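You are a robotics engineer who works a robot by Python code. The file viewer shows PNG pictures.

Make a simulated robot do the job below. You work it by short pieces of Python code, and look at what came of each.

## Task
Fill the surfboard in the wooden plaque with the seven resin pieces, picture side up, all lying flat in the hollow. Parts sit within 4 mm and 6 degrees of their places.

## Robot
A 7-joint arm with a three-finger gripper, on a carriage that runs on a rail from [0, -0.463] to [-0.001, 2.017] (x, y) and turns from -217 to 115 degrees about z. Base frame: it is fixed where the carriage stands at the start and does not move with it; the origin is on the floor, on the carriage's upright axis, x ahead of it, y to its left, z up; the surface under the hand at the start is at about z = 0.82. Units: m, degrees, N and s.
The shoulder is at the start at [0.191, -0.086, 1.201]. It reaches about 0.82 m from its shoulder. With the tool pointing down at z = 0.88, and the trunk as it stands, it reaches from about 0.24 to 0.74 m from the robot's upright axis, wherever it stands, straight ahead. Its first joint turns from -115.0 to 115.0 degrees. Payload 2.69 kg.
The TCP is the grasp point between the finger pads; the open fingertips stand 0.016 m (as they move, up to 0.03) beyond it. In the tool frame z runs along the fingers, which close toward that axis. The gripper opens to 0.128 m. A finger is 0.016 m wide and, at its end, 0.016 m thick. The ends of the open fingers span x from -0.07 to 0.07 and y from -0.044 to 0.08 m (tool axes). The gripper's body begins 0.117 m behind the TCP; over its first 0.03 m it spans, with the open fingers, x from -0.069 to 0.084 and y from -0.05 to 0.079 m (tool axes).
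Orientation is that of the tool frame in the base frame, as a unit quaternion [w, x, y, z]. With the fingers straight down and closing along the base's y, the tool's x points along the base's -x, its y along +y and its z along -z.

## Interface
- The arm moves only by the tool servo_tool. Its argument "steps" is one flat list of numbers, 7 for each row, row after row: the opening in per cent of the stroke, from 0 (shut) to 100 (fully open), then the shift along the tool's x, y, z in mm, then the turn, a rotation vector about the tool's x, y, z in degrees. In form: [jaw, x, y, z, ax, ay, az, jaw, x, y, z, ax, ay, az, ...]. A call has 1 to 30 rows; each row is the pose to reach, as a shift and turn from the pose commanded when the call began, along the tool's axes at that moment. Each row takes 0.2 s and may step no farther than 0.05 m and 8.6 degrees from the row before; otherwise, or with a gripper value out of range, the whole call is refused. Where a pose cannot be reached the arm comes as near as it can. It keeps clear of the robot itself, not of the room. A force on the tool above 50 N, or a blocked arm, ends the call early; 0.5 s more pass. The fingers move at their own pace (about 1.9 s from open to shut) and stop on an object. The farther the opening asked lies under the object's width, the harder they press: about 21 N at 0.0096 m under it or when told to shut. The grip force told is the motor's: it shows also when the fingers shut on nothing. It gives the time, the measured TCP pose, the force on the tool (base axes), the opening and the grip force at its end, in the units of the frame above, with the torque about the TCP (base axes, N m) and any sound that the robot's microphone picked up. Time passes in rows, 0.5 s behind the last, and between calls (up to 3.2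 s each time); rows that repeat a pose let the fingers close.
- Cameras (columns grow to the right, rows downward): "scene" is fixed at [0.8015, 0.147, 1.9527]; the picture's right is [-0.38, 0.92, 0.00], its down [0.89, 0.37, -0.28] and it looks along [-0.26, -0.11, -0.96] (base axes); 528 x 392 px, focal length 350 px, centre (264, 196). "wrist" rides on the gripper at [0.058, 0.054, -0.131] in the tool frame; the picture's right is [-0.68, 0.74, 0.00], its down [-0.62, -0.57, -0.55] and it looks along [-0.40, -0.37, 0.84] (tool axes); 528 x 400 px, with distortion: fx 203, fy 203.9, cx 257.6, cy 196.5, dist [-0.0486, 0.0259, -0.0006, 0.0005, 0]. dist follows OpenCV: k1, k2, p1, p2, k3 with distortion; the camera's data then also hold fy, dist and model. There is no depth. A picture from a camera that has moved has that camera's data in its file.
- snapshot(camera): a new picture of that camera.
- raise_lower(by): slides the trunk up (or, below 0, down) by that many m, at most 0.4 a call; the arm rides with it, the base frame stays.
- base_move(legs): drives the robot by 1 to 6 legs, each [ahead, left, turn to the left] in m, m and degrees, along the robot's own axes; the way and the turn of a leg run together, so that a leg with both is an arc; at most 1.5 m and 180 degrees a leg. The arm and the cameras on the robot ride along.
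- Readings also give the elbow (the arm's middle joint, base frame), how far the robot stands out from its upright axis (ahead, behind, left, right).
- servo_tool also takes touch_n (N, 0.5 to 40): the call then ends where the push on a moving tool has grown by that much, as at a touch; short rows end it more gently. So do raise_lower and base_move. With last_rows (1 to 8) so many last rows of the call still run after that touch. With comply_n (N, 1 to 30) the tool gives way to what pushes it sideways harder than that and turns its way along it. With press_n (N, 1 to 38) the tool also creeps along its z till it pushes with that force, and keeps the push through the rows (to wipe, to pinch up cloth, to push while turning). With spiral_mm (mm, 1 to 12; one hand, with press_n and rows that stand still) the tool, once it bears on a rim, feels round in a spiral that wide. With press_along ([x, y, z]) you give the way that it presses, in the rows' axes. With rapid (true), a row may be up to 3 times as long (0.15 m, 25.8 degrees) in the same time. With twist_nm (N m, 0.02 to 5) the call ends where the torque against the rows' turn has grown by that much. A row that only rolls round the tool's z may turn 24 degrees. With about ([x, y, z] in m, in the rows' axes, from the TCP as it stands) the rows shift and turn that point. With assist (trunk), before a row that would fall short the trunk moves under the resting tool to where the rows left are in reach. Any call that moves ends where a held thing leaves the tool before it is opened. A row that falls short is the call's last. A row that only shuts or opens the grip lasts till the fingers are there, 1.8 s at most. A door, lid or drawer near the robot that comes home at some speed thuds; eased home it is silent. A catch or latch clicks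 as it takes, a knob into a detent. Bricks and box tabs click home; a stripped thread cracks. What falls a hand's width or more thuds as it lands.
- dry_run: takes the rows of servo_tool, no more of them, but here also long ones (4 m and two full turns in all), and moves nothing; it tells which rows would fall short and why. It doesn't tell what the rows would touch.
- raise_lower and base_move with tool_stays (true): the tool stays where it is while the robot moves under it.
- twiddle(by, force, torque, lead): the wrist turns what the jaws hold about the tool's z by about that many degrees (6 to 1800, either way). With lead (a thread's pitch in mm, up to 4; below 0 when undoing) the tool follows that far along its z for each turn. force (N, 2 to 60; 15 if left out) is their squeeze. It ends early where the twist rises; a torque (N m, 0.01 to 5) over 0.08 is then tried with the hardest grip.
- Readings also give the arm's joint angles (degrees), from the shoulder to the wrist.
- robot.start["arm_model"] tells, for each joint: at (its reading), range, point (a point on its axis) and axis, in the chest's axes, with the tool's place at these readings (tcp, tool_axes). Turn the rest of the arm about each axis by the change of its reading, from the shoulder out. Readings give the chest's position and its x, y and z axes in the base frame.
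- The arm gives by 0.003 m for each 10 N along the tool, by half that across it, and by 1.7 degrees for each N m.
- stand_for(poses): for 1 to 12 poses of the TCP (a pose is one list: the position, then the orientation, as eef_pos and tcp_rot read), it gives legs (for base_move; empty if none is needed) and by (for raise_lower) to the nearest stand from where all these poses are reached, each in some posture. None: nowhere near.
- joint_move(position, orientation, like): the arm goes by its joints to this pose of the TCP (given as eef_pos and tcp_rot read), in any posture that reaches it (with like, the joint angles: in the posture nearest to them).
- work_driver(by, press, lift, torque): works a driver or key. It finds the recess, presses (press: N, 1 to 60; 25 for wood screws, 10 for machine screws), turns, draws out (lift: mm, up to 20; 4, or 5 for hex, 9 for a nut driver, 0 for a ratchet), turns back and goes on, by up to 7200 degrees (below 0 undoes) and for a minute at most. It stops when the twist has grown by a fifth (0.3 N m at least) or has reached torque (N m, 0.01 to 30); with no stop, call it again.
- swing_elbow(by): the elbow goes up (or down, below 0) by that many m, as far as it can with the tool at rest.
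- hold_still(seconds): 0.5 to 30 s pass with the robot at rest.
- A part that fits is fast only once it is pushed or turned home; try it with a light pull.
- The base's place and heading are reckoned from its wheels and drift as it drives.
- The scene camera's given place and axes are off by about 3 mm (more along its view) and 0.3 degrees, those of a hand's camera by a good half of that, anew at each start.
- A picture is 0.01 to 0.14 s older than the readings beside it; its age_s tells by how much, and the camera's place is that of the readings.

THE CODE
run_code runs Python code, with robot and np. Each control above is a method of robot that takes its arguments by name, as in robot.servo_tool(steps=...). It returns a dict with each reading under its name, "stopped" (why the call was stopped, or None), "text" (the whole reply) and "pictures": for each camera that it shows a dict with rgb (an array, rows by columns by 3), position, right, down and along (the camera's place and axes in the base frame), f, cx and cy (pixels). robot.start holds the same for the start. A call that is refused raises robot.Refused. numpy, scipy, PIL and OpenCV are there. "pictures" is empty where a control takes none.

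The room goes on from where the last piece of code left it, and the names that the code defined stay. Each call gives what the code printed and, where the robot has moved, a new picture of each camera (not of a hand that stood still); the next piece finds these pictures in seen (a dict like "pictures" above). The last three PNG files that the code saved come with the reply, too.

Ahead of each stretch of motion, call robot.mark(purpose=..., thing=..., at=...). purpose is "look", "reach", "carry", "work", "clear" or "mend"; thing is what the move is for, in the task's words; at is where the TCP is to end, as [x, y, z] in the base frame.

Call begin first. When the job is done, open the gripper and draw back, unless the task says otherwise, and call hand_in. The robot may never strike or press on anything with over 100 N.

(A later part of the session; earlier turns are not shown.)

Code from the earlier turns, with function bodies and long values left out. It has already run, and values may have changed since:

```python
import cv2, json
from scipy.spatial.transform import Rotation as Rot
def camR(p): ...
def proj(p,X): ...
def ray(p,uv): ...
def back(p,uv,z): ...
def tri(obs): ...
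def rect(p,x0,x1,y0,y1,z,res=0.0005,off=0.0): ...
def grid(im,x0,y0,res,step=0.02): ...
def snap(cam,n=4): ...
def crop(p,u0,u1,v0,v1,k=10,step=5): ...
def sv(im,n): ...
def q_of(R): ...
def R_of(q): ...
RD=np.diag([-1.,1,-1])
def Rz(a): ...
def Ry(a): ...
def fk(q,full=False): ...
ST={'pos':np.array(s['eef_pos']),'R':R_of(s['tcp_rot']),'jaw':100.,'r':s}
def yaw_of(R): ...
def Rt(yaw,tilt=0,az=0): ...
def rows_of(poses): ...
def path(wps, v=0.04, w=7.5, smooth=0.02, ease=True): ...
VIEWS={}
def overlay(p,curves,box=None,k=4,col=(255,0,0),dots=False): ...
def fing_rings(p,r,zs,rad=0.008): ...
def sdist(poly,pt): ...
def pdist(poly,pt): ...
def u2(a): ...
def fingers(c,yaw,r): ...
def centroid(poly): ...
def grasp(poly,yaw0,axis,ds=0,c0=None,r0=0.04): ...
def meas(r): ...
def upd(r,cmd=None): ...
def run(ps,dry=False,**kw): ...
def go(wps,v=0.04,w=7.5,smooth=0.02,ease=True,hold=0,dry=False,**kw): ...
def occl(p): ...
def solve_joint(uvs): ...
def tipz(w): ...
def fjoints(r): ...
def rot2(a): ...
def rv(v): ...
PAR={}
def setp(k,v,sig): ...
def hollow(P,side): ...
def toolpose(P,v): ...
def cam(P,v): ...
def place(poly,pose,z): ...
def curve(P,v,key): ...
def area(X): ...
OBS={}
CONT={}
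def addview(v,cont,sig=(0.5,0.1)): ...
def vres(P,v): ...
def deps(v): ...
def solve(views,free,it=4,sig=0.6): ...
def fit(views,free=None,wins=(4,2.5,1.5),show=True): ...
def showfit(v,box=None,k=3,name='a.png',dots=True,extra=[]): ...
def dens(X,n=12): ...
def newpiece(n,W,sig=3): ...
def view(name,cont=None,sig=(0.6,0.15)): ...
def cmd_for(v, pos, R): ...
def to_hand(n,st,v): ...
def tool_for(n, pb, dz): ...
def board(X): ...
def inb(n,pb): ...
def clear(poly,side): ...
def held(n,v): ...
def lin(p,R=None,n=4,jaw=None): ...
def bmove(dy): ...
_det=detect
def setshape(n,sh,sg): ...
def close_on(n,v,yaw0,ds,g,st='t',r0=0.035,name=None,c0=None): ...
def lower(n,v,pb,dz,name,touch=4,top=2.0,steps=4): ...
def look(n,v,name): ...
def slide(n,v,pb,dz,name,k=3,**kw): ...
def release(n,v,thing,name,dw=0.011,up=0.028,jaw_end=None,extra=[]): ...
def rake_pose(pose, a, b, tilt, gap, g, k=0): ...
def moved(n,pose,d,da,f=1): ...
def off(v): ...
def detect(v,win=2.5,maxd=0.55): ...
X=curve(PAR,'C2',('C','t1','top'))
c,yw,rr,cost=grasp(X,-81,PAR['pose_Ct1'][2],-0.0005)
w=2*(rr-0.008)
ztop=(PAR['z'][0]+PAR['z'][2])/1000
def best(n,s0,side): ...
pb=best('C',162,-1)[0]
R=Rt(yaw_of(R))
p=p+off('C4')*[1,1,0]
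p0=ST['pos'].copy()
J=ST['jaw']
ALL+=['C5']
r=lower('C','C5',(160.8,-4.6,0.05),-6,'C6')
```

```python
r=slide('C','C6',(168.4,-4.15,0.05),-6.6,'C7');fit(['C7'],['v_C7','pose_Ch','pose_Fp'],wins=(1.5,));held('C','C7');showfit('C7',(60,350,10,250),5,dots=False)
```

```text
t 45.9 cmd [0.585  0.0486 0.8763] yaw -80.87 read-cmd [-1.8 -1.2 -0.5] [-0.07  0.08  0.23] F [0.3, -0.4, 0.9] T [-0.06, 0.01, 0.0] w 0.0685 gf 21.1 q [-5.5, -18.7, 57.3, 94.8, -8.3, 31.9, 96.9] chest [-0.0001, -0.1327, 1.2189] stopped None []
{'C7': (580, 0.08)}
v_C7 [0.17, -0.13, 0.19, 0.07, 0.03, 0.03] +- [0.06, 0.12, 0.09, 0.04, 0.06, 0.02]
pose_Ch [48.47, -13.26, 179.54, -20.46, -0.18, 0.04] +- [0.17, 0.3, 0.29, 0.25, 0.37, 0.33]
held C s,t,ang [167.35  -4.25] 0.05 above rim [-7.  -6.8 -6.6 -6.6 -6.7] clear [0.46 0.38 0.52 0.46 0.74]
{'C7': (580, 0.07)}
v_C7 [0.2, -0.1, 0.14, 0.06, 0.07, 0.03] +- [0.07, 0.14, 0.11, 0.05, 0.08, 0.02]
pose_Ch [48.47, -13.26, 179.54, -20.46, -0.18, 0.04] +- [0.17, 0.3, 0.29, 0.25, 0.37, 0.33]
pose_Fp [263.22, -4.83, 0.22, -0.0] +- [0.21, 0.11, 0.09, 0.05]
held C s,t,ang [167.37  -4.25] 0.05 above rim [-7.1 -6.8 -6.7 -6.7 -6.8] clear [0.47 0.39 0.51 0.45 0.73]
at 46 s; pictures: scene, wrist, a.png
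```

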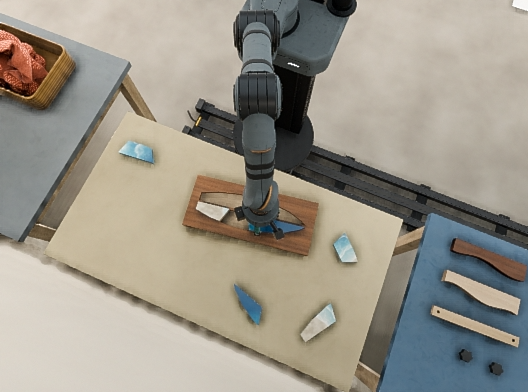

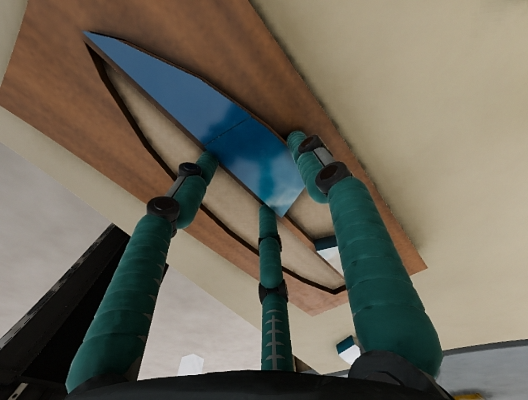

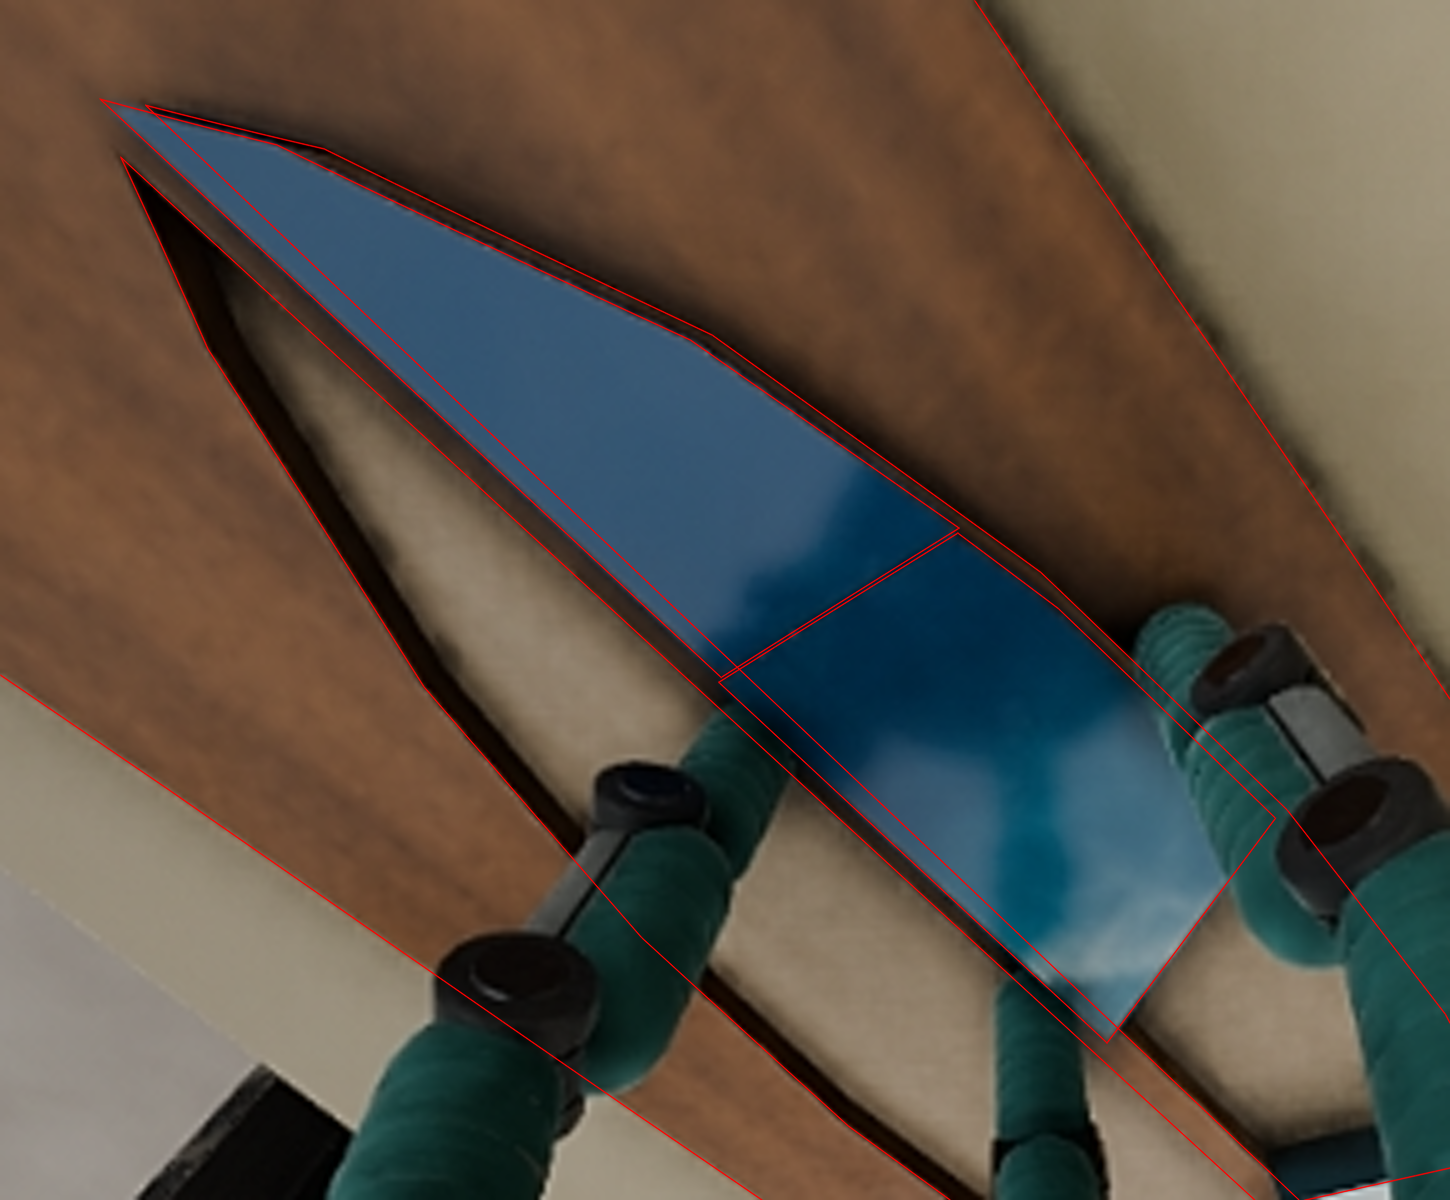

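```python
def release(n,v,thing,name,dw=0.011,up=0.028,nudge=None):
    b=board(curve(PAR,v,(n,'h','bot')));d=b[1]-b[0];setp('pose_'+n+'p',[*b[0],np.degrees(np.arctan2(d[1],d[0])),0],[1.5,1,1,.05])
    p0=ST['pos'].copy();R0=ST['R'];j=(ST['r']['gripper_width']+dw)/0.00128;ps=[]
    robot.mark(purpose='clear',thing=thing,at=[float(a) for a in p0+[0,0,up]])
    if nudge is not None: p0=p0+np.r_[rot2(PAR['pose_P'][2])@np.array(nudge)/1000,0];ps=[(p0,R0,ST['jaw'])]
    ps+=[(p0,R0,j),(p0+[0,0,0.006],R0,j),(p0+[0,0,min(up,0.028)],R0,j)]
    if up>0.028: ps.append((p0+[0,0,up],R0,j))
    run(ps)
    view(name,[(a,'p' if a==n else b) for a,b in CONT[v]],(1,0.2));PAR['v_'+name][:]=PAR['v_'+v];fit([name],['v_'+name,'pose_'+n+'p'],wins=(3,1.5,1.5))
release('C','C7','mid-blue resin piece','C8',up=0.05,nudge=(0.7,0.1))
showfit('C8',(60,400,10,300),4,'b.png',dots=False)
X=curve(PAR,'F2',('G','t','top'));c,yw,rr,cost=grasp(X,-13,PAR['pose_Gt'][2],0,r0=0.043);print(c,yw,rr,cost,[((f*1000-PAR['pose_Gt'][:2])@rot2(PAR['pose_Gt'][2])).round(1) for f in fingers(c,yw,rr)])
robot.mark(purpose='reach',thing='light-blue middle resin piece',at=[float(c[0]),float(c[1]),0.858])
bmove(0.26)
r=go([([c[0],c[1],0.895],Rt(yw),68)],w=8.4)
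view('G1',[('G','t'),('F','p'),('C','p'),('B','p'),('E','t'),('D','t')],(1.5,0.25));fit(['G1'],['v_G1']);showfit('G1',None,3)
```

```text
t 47.6 cmd [0.5848 0.0493 0.9263] yaw -80.87 read-cmd [-1.1  0.3 -0.1] [ 0.08 -0.12  0.16] F [0.2, 0.7, 0.0] T [-0.03, 0.0, 0.0] w 0.0791 gf 0.1 q [-5.7, -18.6, 49.4, 96.6, -10.1, 38.7, 95.2] chest [-0.0002, -0.1327, 1.2189] stopped None []
{'C8': (400, 0.07)}
v_C8 [-0.78, -0.16, 1.06, 0.11, -0.0, 0.01] +- [0.16, 0.26, 0.18, 0.08, 0.1, 0.05]
pose_Cp [168.17, -4.42, 0.37, 0.0] +- [0.29, 0.27, 0.26, 0.05]
[0.55731543 0.33492697] -16.472677942721486 0.04342204657019076 2.76851167105968e-22 [array([ -8.7, -55. ]), array([ 66.4, -59.1]), array([32.3,  8. ])]
t 49.3 cmd [0.5848 0.3149 0.9263] yaw -80.87 read-cmd [-2.6  0.4 -0.5] [-0.25 -0.09  0.31] F [-0.1, 0.5, -0.5] T [-0.09, 0.03, 0.0] w 0.0791 gf 0.0 q [-5.8, -18.6, 49.5, 96.5, -10.4, 38.9, 95.4] chest [-0.0007, 0.1329, 1.2192] stopped None []
[0.0005, 0.1306, 0.4] [[1.0, 0.0031, 0.0], [-0.0031, 1.0, -0.0024], [0.0, 0.0024, 1.0]]
t 52.1 cmd [0.5573 0.3349 0.895 ] yaw -16.47 read-cmd [-2.3 -4.3 -0. ] [-0.43  0.03  0.18] F [-0.7, 0.1, -0.3] T [-0.02, -0.01, -0.01] w 0.0848 gf 0.1 q [-1.9, -28.1, 53.2, 98.7, -9.1, 32.8, 38.7] chest [0.0006, 0.1297, 1.2203] stopped None []
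{'G1': (253, 0.08)}
v_G1 [-0.05, -1.64, 0.27, -0.1, 0.07, 0.11] +- [0.15, 0.17, 0.27, 0.05, 0.07, 0.04]
at 52 s; pictures: scene, wrist, b.png, a.png
```

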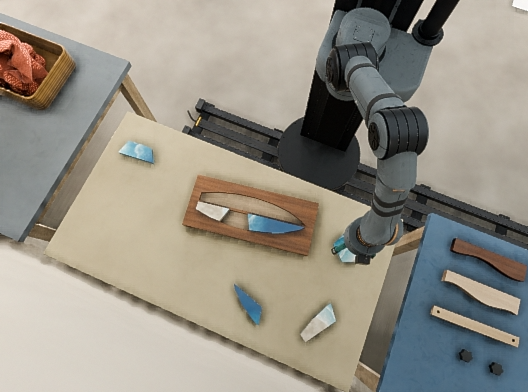

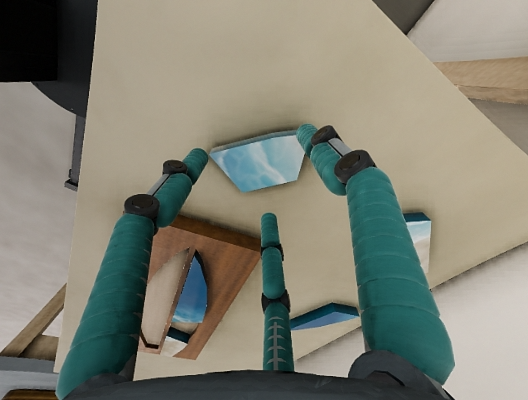

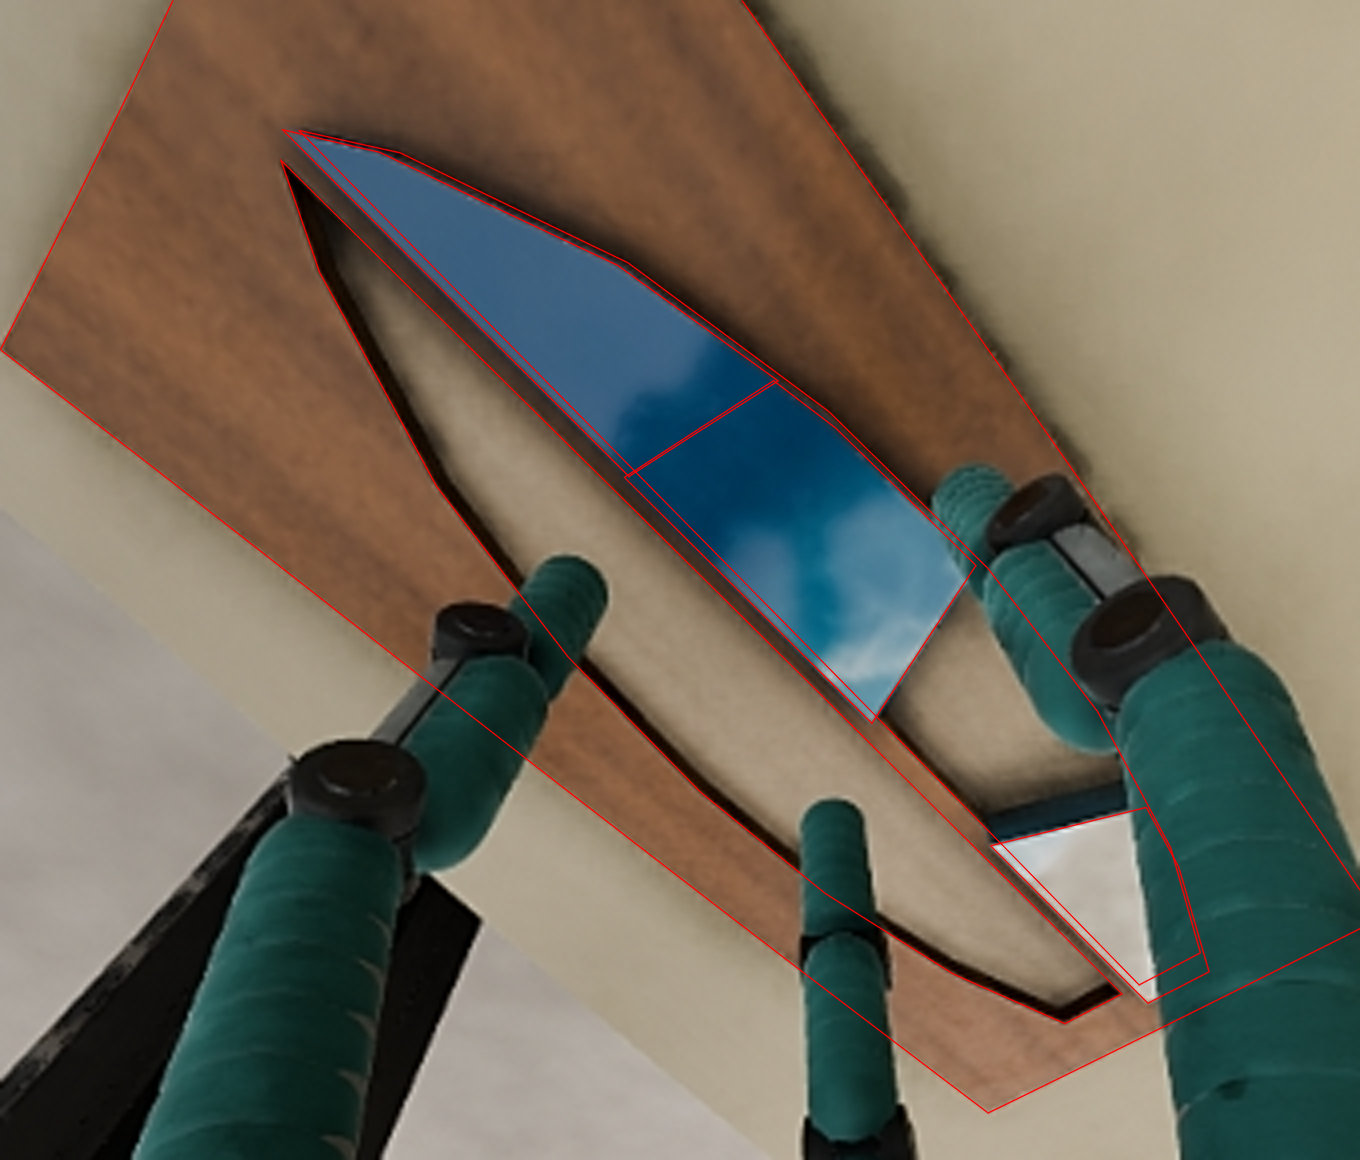

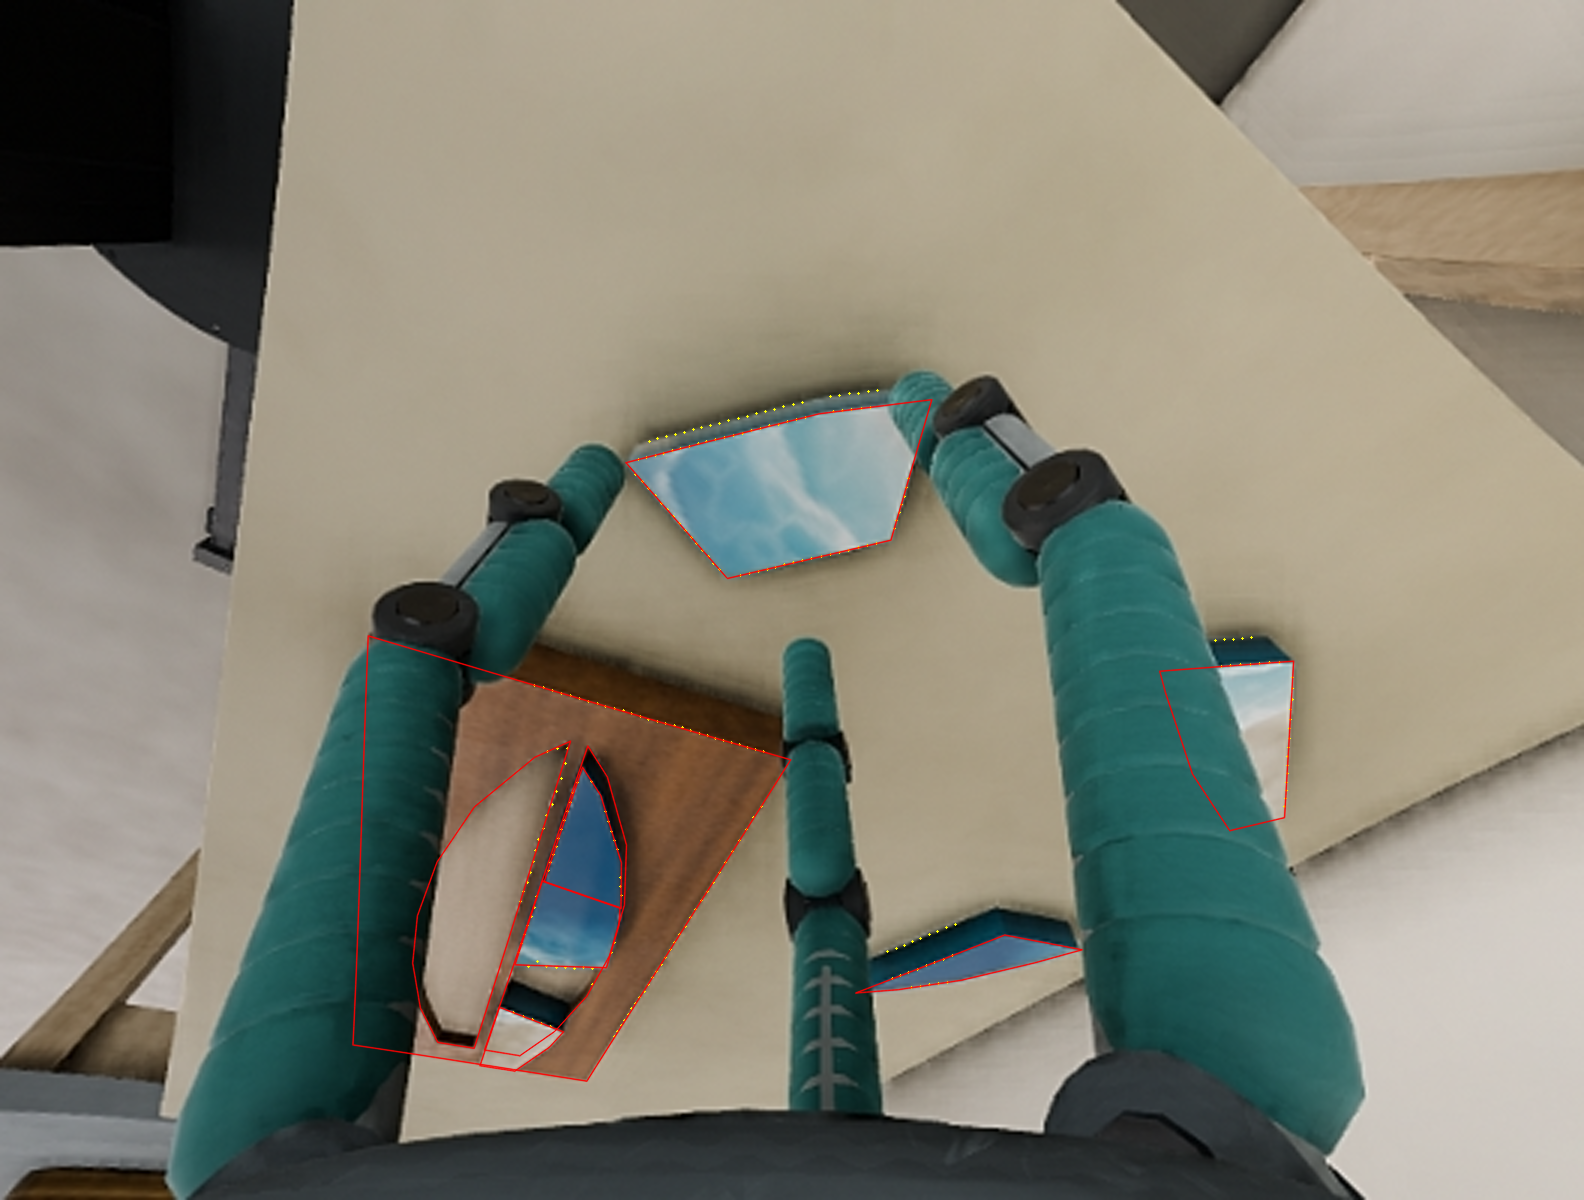

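```python
def resync(v):
    t,R=toolpose(PAR,v);ST['pos'],ST['R']=t.copy(),R.copy();VIEWS[v]['cmd']=(t.copy(),R.copy())
def pick(n,v,yaw0,ds,g,st,r0,names,careful=False,open_by=0.018):
    resync(v);X=curve(PAR,v,(n,st,'top'));c,yw,rr,cost=grasp(X,yaw0,PAR['pose_'+n+st][2],ds,r0=r0);w=2*(rr-0.008);ztop=(PAR['z'][0]+PAR['z'][2])/1000
    p=np.array([c[0],c[1],ztop-g+tipz(w)]);R=Rt(yw);J=ST['jaw'];print('to',p.round(4),yw,'w',w)
    assert ST['r']['gripper_width']>w+0.010
    r=go([(p+[0,0,0.018],R,J,0.02),(p,R,J,0.01)],**({'touch_n':4} if careful else {}))
    view(names[0],CONT[v],(1.2,0.25));fit([names[0]],['v_'+names[0],'pose_'+n+st])
    if not r['stopped']: close_on(n,names[0],yaw0,ds,g,st=st,r0=r0,name=names[1]);showfit(names[1],(150,370,90,260),6)
pick('G','G1',-16,0,0.008,'t',0.043,('G2','G3'))
```

```text
to [0.5573 0.3349 0.858 ] -16.47267794272213 w 0.07084409314040797
t 53.4 cmd [0.5573 0.3349 0.858 ] yaw -16.47 read-cmd [-0.2  0.3  0.1] [ 0.13 -0.13  0.17] F [0.2, 0.5, 0.0] T [-0.02, 0.01, 0.02] w 0.0848 gf 0.1 q [-2.3, -27.8, 59.4, 96.3, -6.9, 27.9, 39.3] chest [0.0006, 0.1297, 1.2203] stopped None []
{'G2': (249, 0.09)}
v_G2 [0.22, 0.15, 0.18, 0.19, -0.04, 0.08] +- [0.3, 0.33, 0.19, 0.06, 0.06, 0.08]
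pose_Gt [603.42, 332.37, -133.36] +- [0.3, 0.3, 0.21]
shift [-0.3 -0.4 -0.2] -0.2 w 0.0708 [array([ -8.7, -55. ]), array([ 66.4, -59.1]), array([32.3,  8. ])]
t 54.3 cmd [0.557  0.3345 0.8578] yaw -16.63 read-cmd [-0.6  0.9  0.2] [ 0.15 -0.06  0.25] F [-0.4, 0.4, -0.5] T [-0.03, -0.03, 0.03] w 0.0702 gf 20.9 q [-2.3, -27.9, 59.4, 96.4, -6.8, 27.8, 39.4] chest [0.0005, 0.1297, 1.2203] stopped None []
{'G3': (223, 0.1)}
v_G3 [0.25, 0.17, 0.41, 0.16, -0.05, 0.13] +- [0.3, 0.29, 0.18, 0.06, 0.06, 0.07]
pose_Gt2 [603.2, 332.97, -132.91] +- [0.31, 0.33, 0.3]
before [ 603.42  332.37 -133.36]
[  44.98   10.85 -116.53  -20.73   -0.25    0.01]
at 54 s; pictures: scene, wrist, a.png
```

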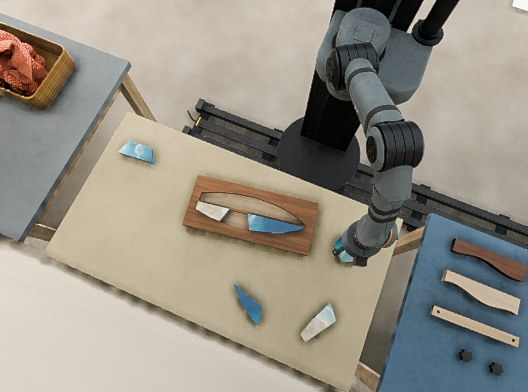

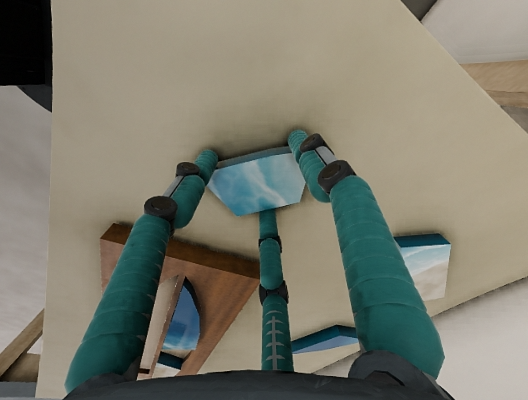

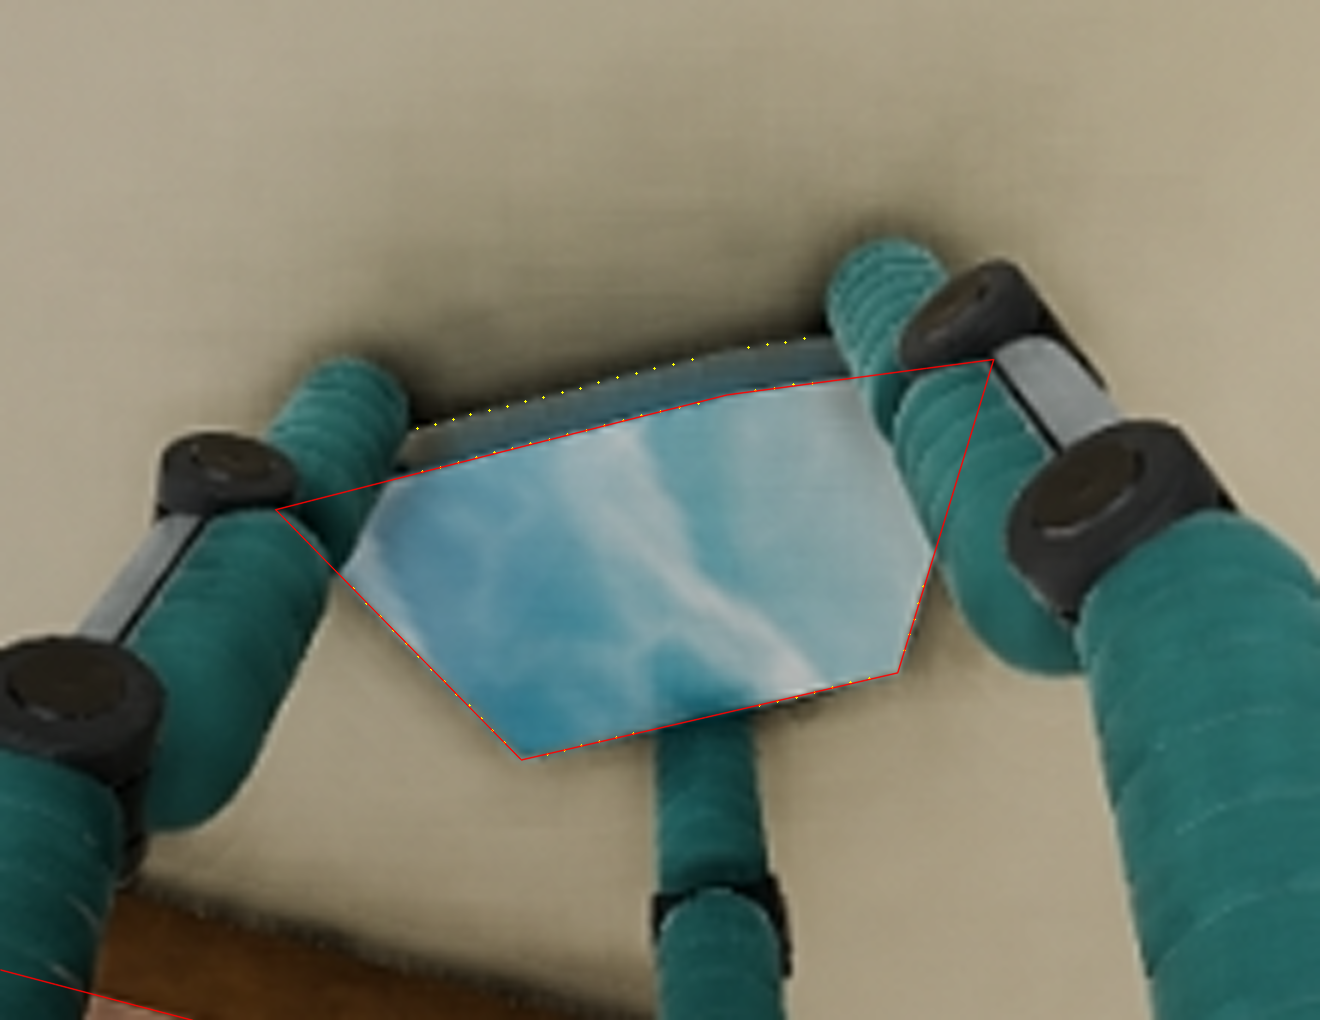

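```python
ALL+=['G1','G2'];setp('pose_Fq',PAR['pose_Fp'],[1.5,1,1,.05])
fit(ALL,wins=(1.5,),show=('sh_G','z','he'));fit(['G3'],['v_G3','pose_Gt2'],show=False);to_hand('G','t2','G3')
print(best('G',107.3,-1));resync('G3')
p,R=tool_for('G',(107.3,-13,0),4)
robot.mark(purpose='carry',thing='light-blue middle resin piece',at=[float(a) for a in tool_for('G',(107.3,-4.3,0),-7)[0]])
p0=ST['pos'].copy();J=ST['jaw']
wps=[(p0+[0,0,0.055],ST['R'],J,0.022),(p+[0,0,0.028],R,J,0.04),(p,R,J,0.012)]
print([((a[0]-p)*1000).round(0) for a in path(wps,w=8.2)][-6:])
r=go(wps,w=8.2)
view('G4',[('G','h'),('C','p'),('B','p'),('F','p')],(1.2,0.25));fit(['G4'],['v_G4','pose_Gh']);fit(['G4'],['v_G4','pose_Gh','pose_Cp','pose_Bp','pose_Fp'],wins=(1.5,));showfit('G4',None,3);held('G','G4')
```

```text
{'0': (536, 0.13), 'B1': (407, 0.14), 'B2': (397, 0.11), 'B3': (379, 0.11), 'B4': (680, 0.1), 'B8': (647, 0.1), 'F0': (539, 0.11), 'F1': (350, 0.08), 'S0': (317, 0.15), 'F2': (421, 0.1), 'F4': (397, 0.1), 'F7': (347, 0.1), 'C0': (279, 0.07), 'C1': (172, 0.09), 'C2': (466, 0.07), 'C5': (598, 0.07), 'G1': (253, 0.08), 'G2': (249, 0.09)}
he [-0.12, 0.08, 0.11, 0.21, 0.08, -0.06] +- [0.33, 0.34, 0.45, 0.05, 0.05, 0.07]
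sh_G [0.0, -0.0, 60.32, 0.0, 78.61, -51.35, 13.85, -50.08, -20.37, -45.32] +- [0.0, 0.0, 0.3, 0.0, 0.38, 0.32, 1.6, 0.2, 0.44, 0.37]
z [820.38, 24.98, 17.15, 7.11] +- [0.48, 0.18, 0.12, 0.14]
((107.3, np.float64(-4.7), np.float64(0.6)), np.float64(0.28))
[array([-9., 47., 28.]), array([-5., 25., 28.]), array([-1.,  6., 26.]), array([ 0.,  0., 18.]), array([0., 0., 6.]), array([0., 0., 0.])]
t 59.2 cmd [ 0.6275 -0.025   0.8873] yaw -144.73 read-cmd [-1.4 -0.5  0.2] [-0.02 -0.08  0.14] F [0.0, -0.4, -0.6] T [-0.01, 0.0, -0.03] w 0.0702 gf 21.1 q [12.1, 4.5, 59.3, 85.1, -10.9, 41.0, 117.8] chest [0.0006, 0.1297, 1.2203] stopped None []
{'G4': (476, 0.14)}
v_G4 [-0.63, -0.07, -0.42, -0.06, 0.11, -0.06] +- [0.06, 0.24, 0.12, 0.05, 0.06, 0.03]
pose_Gh [44.96, 10.79, -116.5, -20.85, -0.25, -0.1] +- [0.18, 0.26, 0.32, 0.26, 0.36, 0.31]
{'G4': (476, 0.12)}
v_G4 [-0.65, 0.09, -0.35, -0.09, 0.09, -0.06] +- [0.07, 0.35, 0.16, 0.07, 0.07, 0.03]
pose_Gh [44.96, 10.79, -116.5, -20.85, -0.25, -0.1] +- [0.18, 0.26, 0.32, 0.26, 0.36, 0.31]
pose_Cp [167.37, -4.61, -0.06, -0.0] +- [1.5, 0.44, 0.7, 0.05]
pose_Bp [1.35, -4.06, 0.08, 0.0] +- [0.25, 0.25, 0.35, 0.05]
pose_Fp [264.6, -4.96, 0.28, 0.0] +- [0.81, 0.38, 0.35, 0.05]
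held G s,t,ang [107.37 -11.55] 0.01 above rim [3.8 3.7 3.5 3.6 3.7] clear [ 7.77  7.75 -7.29 -6.48 -6.27]
at 59 s; pictures: scene, wrist, a.png
```

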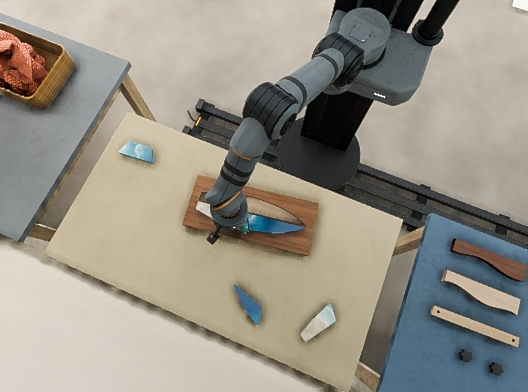

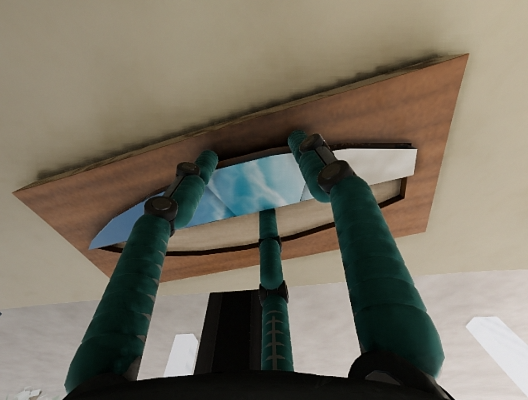

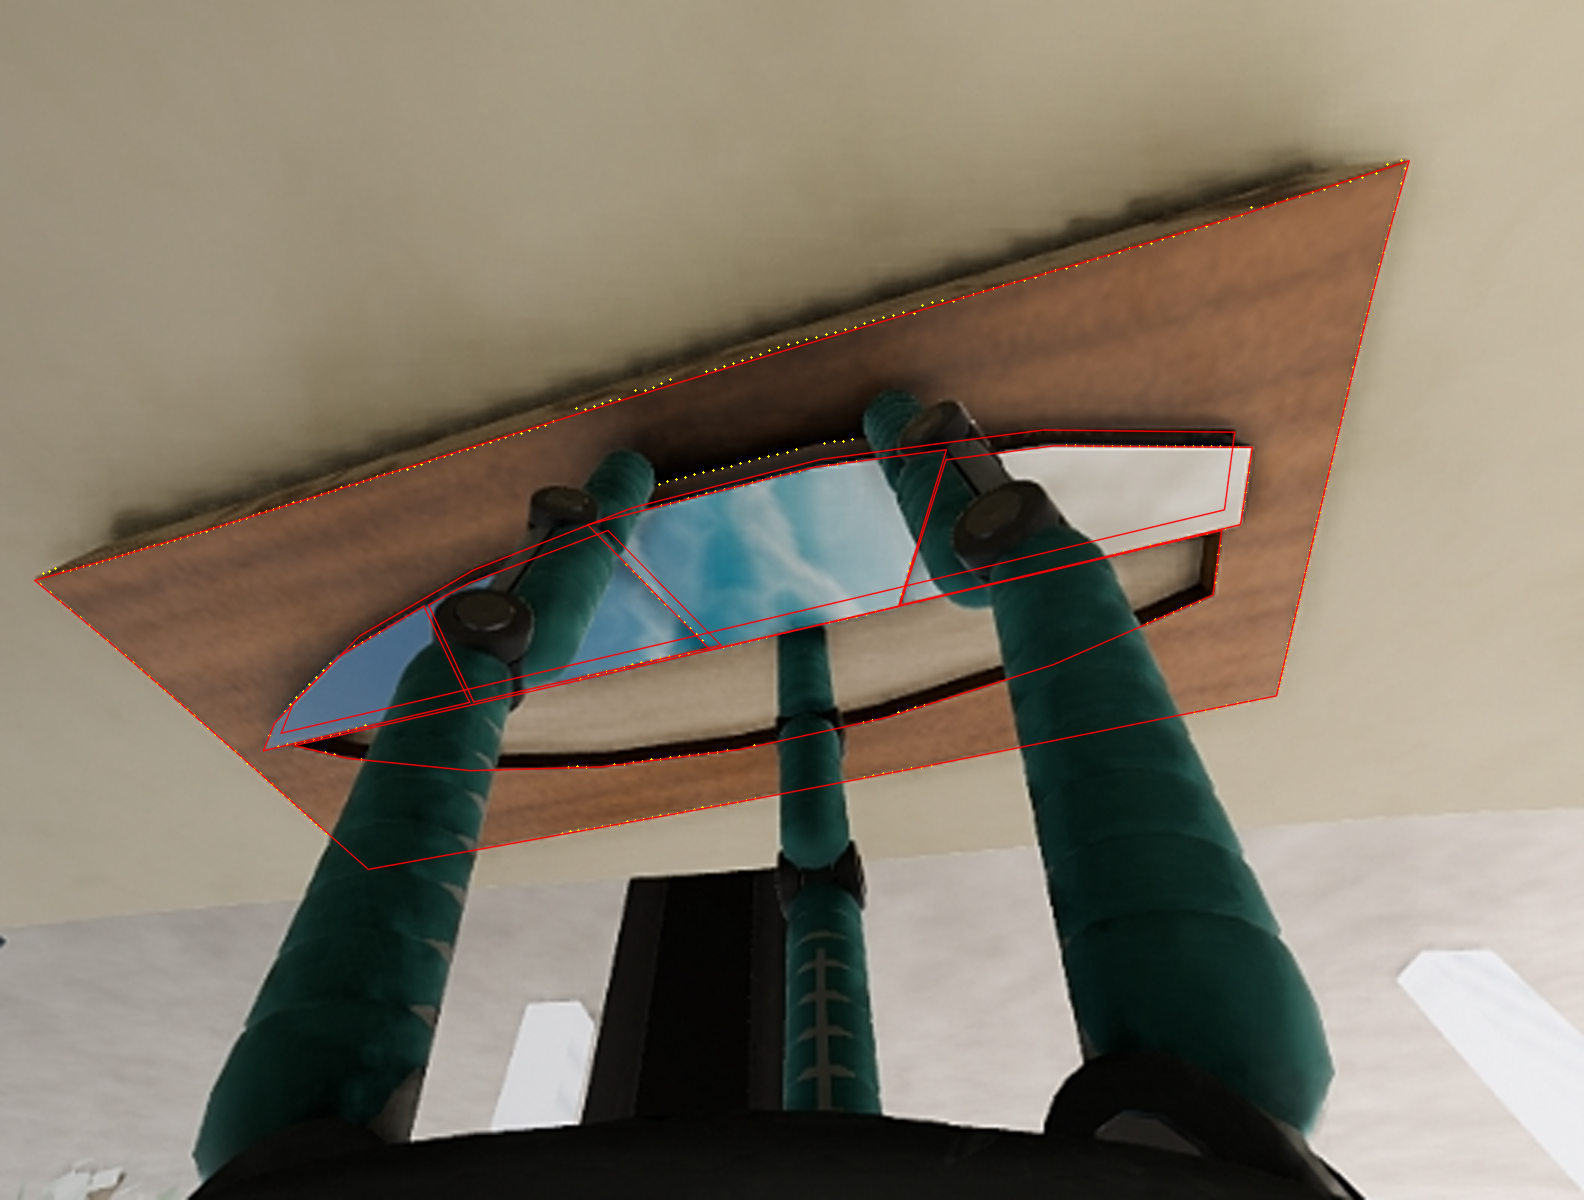

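```python
def Rx(a): return Rot.from_euler('x',a,degrees=True).as_matrix()
def tool_roll(n,pb,dz,roll,tp=0):
    # as tool_for, rolled about the bottom line at t=tp (piece frame); dz is that line's height
    p,R=tool_for(n,pb,dz);P=PAR['pose_P'];A=Rz(P[2]+pb[2]);o=np.r_[P[:2]+rot2(P[2])@(np.array(pb[:2])+[0,tp]),PAR['z'][0]+PAR['z'][1]+dz]/1000
    M=A@Rx(roll)@A.T;return o+M@(p-o),M@R
PAR['pose_Cp'][:3]=[168.1,-4.42,0.25]
resync('G4');J=ST['jaw']
seq=[((107.1,-9.5,0),0.8,-1.7),((107.1,-7,0),-1.3,-3),((107.1,-5,0),-1.6,-3),((107.1,-4.1,0),-1.6,-3),((107.1,-4.1,0),-2.2,-1.6),((107.1,-4.2,0),-3.5,0),((107.1,-4.3,0),-5.2,0),((107.1,-4.3,0),-6.4,0)]
ps=[(*tool_roll('G',*a),J) for a in seq]
def piece_at(n,p,R):
    h=PAR['pose_'+n+'h'];X=place(PAR['sh_'+n].reshape(-1,2),h,-PAR['z'][2])@rv([h[4],h[5],0]).T+[0,0,h[3]/1000];X=X@(R@RD.T).T+p;return np.c_[board(X),X[:,2]*1000-PAR['z'][0]-PAR['z'][1]]
print(piece_at('G',*ps[3][:2]).round(1))
assert piece_at('G',*ps[3][:2])[2,2]>0.5
r=run(ps,touch_n=8);look('G','G4','G5');showfit('G5',(60,450,90,280),4,dots=False)
```

```text
[[107.1  -4.1  -1.6]
 [167.4  -4.1  -1.6]
 [185.7 -55.4   1.1]
 [121.  -54.1   1. ]
 [ 86.7 -49.4   0.8]]
t 61.1 cmd [ 0.6189 -0.0267  0.877 ] yaw -144.73 read-cmd [-0.4 -1.3  0.1] [ 0.17 -0.26 -0.23] F [0.8, 0.7, -1.0] T [-0.02, -0.02, -0.01] w 0.0702 gf 21.3 q [12.2, 5.2, 59.8, 87.4, -9.3, 37.5, 117.8] chest [0.0008, 0.1297, 1.2203] stopped None []
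{'G5': (518, 0.15)}
v_G5 [-0.02, 0.92, 0.28, -0.04, -0.06, -0.1] +- [0.05, 0.2, 0.1, 0.04, 0.05, 0.02]
pose_Gh [45.14, 11.12, -116.61, -20.84, -0.21, -0.06] +- [0.19, 0.29, 0.34, 0.27, 0.36, 0.32]
held G s,t,ang [107.17  -4.14] -0.32 above rim [-6.2 -6.2 -6.  -6.  -6. ] clear [ 0.35  0.69 -0.32  0.84  1.13]
at 61 s; pictures: scene, wrist, a.png
```

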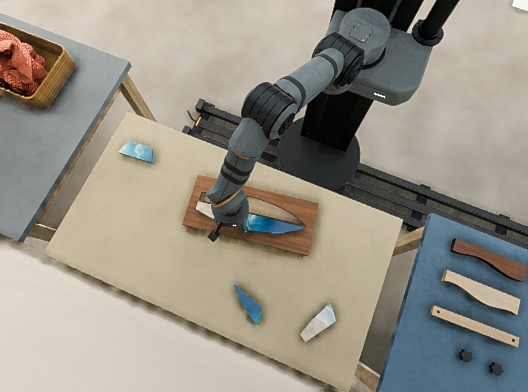

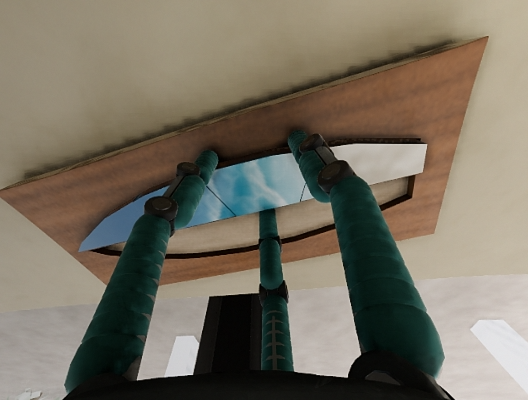

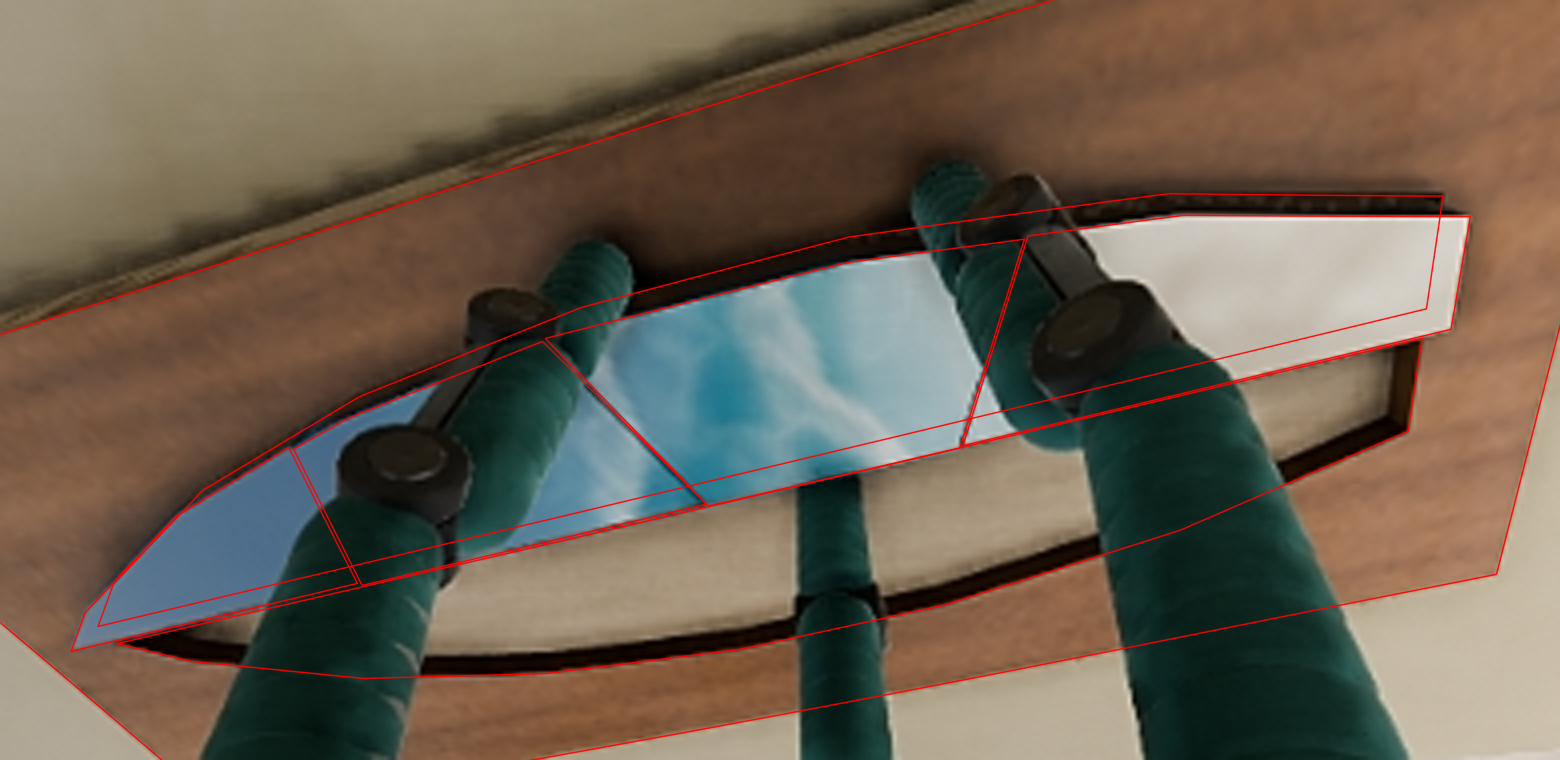

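```python
def release(n,v,thing,name,dw=0.011,up=0.028,down=0.0):
    b=board(curve(PAR,v,(n,'h','bot')));d=b[1]-b[0];setp('pose_'+n+'p',[*b[0],np.degrees(np.arctan2(d[1],d[0])),0],[1.5,1,1,.05])
    p0=ST['pos'].copy();R0=ST['R'];j=(ST['r']['gripper_width']+dw)/0.00128
    robot.mark(purpose='clear',thing=thing,at=[float(a) for a in p0+[0,0,up]])
    ps=[(p0-[0,0,down],R0,j),(p0+[0,0,0.006],R0,j),(p0+[0,0,min(up,0.028)],R0,j)]
    if up>0.028: ps.append((p0+[0,0,up],R0,j))
    run(ps)
    view(name,[(a,'p' if a==n else b) for a,b in CONT[v]],(1,0.2));PAR['v_'+name][:]=PAR['v_'+v];fit([name],['v_'+name,'pose_'+n+'p'],wins=(3,1.5,1.5))
release('G','G5','light-blue middle resin piece','G6',up=0.05,down=0.0007)
def tipzoom(v):
    q=cam(PAR,v);ims=[]
    for a in (330,210,90):
        c=np.r_[(q['w']/2+0.008)*u2(a),tipz(q['w'])-0.008];C=q['R']@c+q['tcp'];u,vv=proj(q,C).astype(int)
        uv=proj(q,C+0.008*Rot.random(3000,random_state=1).apply([0,0,1]));h=cv2.convexHull(uv.astype(np.float32))[:,0]
        ims.append(overlay(q,[(h,(255,255,0))]+fing_rings(q,q['w']/2+0.008,[tipz(q['w'])]),(u-17,u+17,vv-19,vv+15),15))
    return np.hstack(ims)
sv(np.vstack([tipzoom('B1'),tipzoom('C0')]),'a.png')
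```

```text
t 62.6 cmd [ 0.6189 -0.0267  0.927 ] yaw -144.73 read-cmd [-0.9 -1.5  0.6] [ 0.11 -0.11 -0.28] F [0.1, 0.1, -0.9] T [-0.01, -0.03, 0.0] w 0.081 gf 0.1 q [12.2, 5.2, 52.4, 89.0, -11.5, 44.5, 116.2] chest [0.0006, 0.1297, 1.2203] stopped None []
{'G6': (415, 0.14)}
v_G6 [-0.75, 0.08, 0.29, 0.01, 0.09, -0.22] +- [0.12, 0.22, 0.12, 0.05, 0.07, 0.03]
pose_Gp [106.82, -4.21, -0.61, -0.0] +- [0.3, 0.2, 0.26, 0.05]
at 63 s; pictures: scene, wrist, a.png
```

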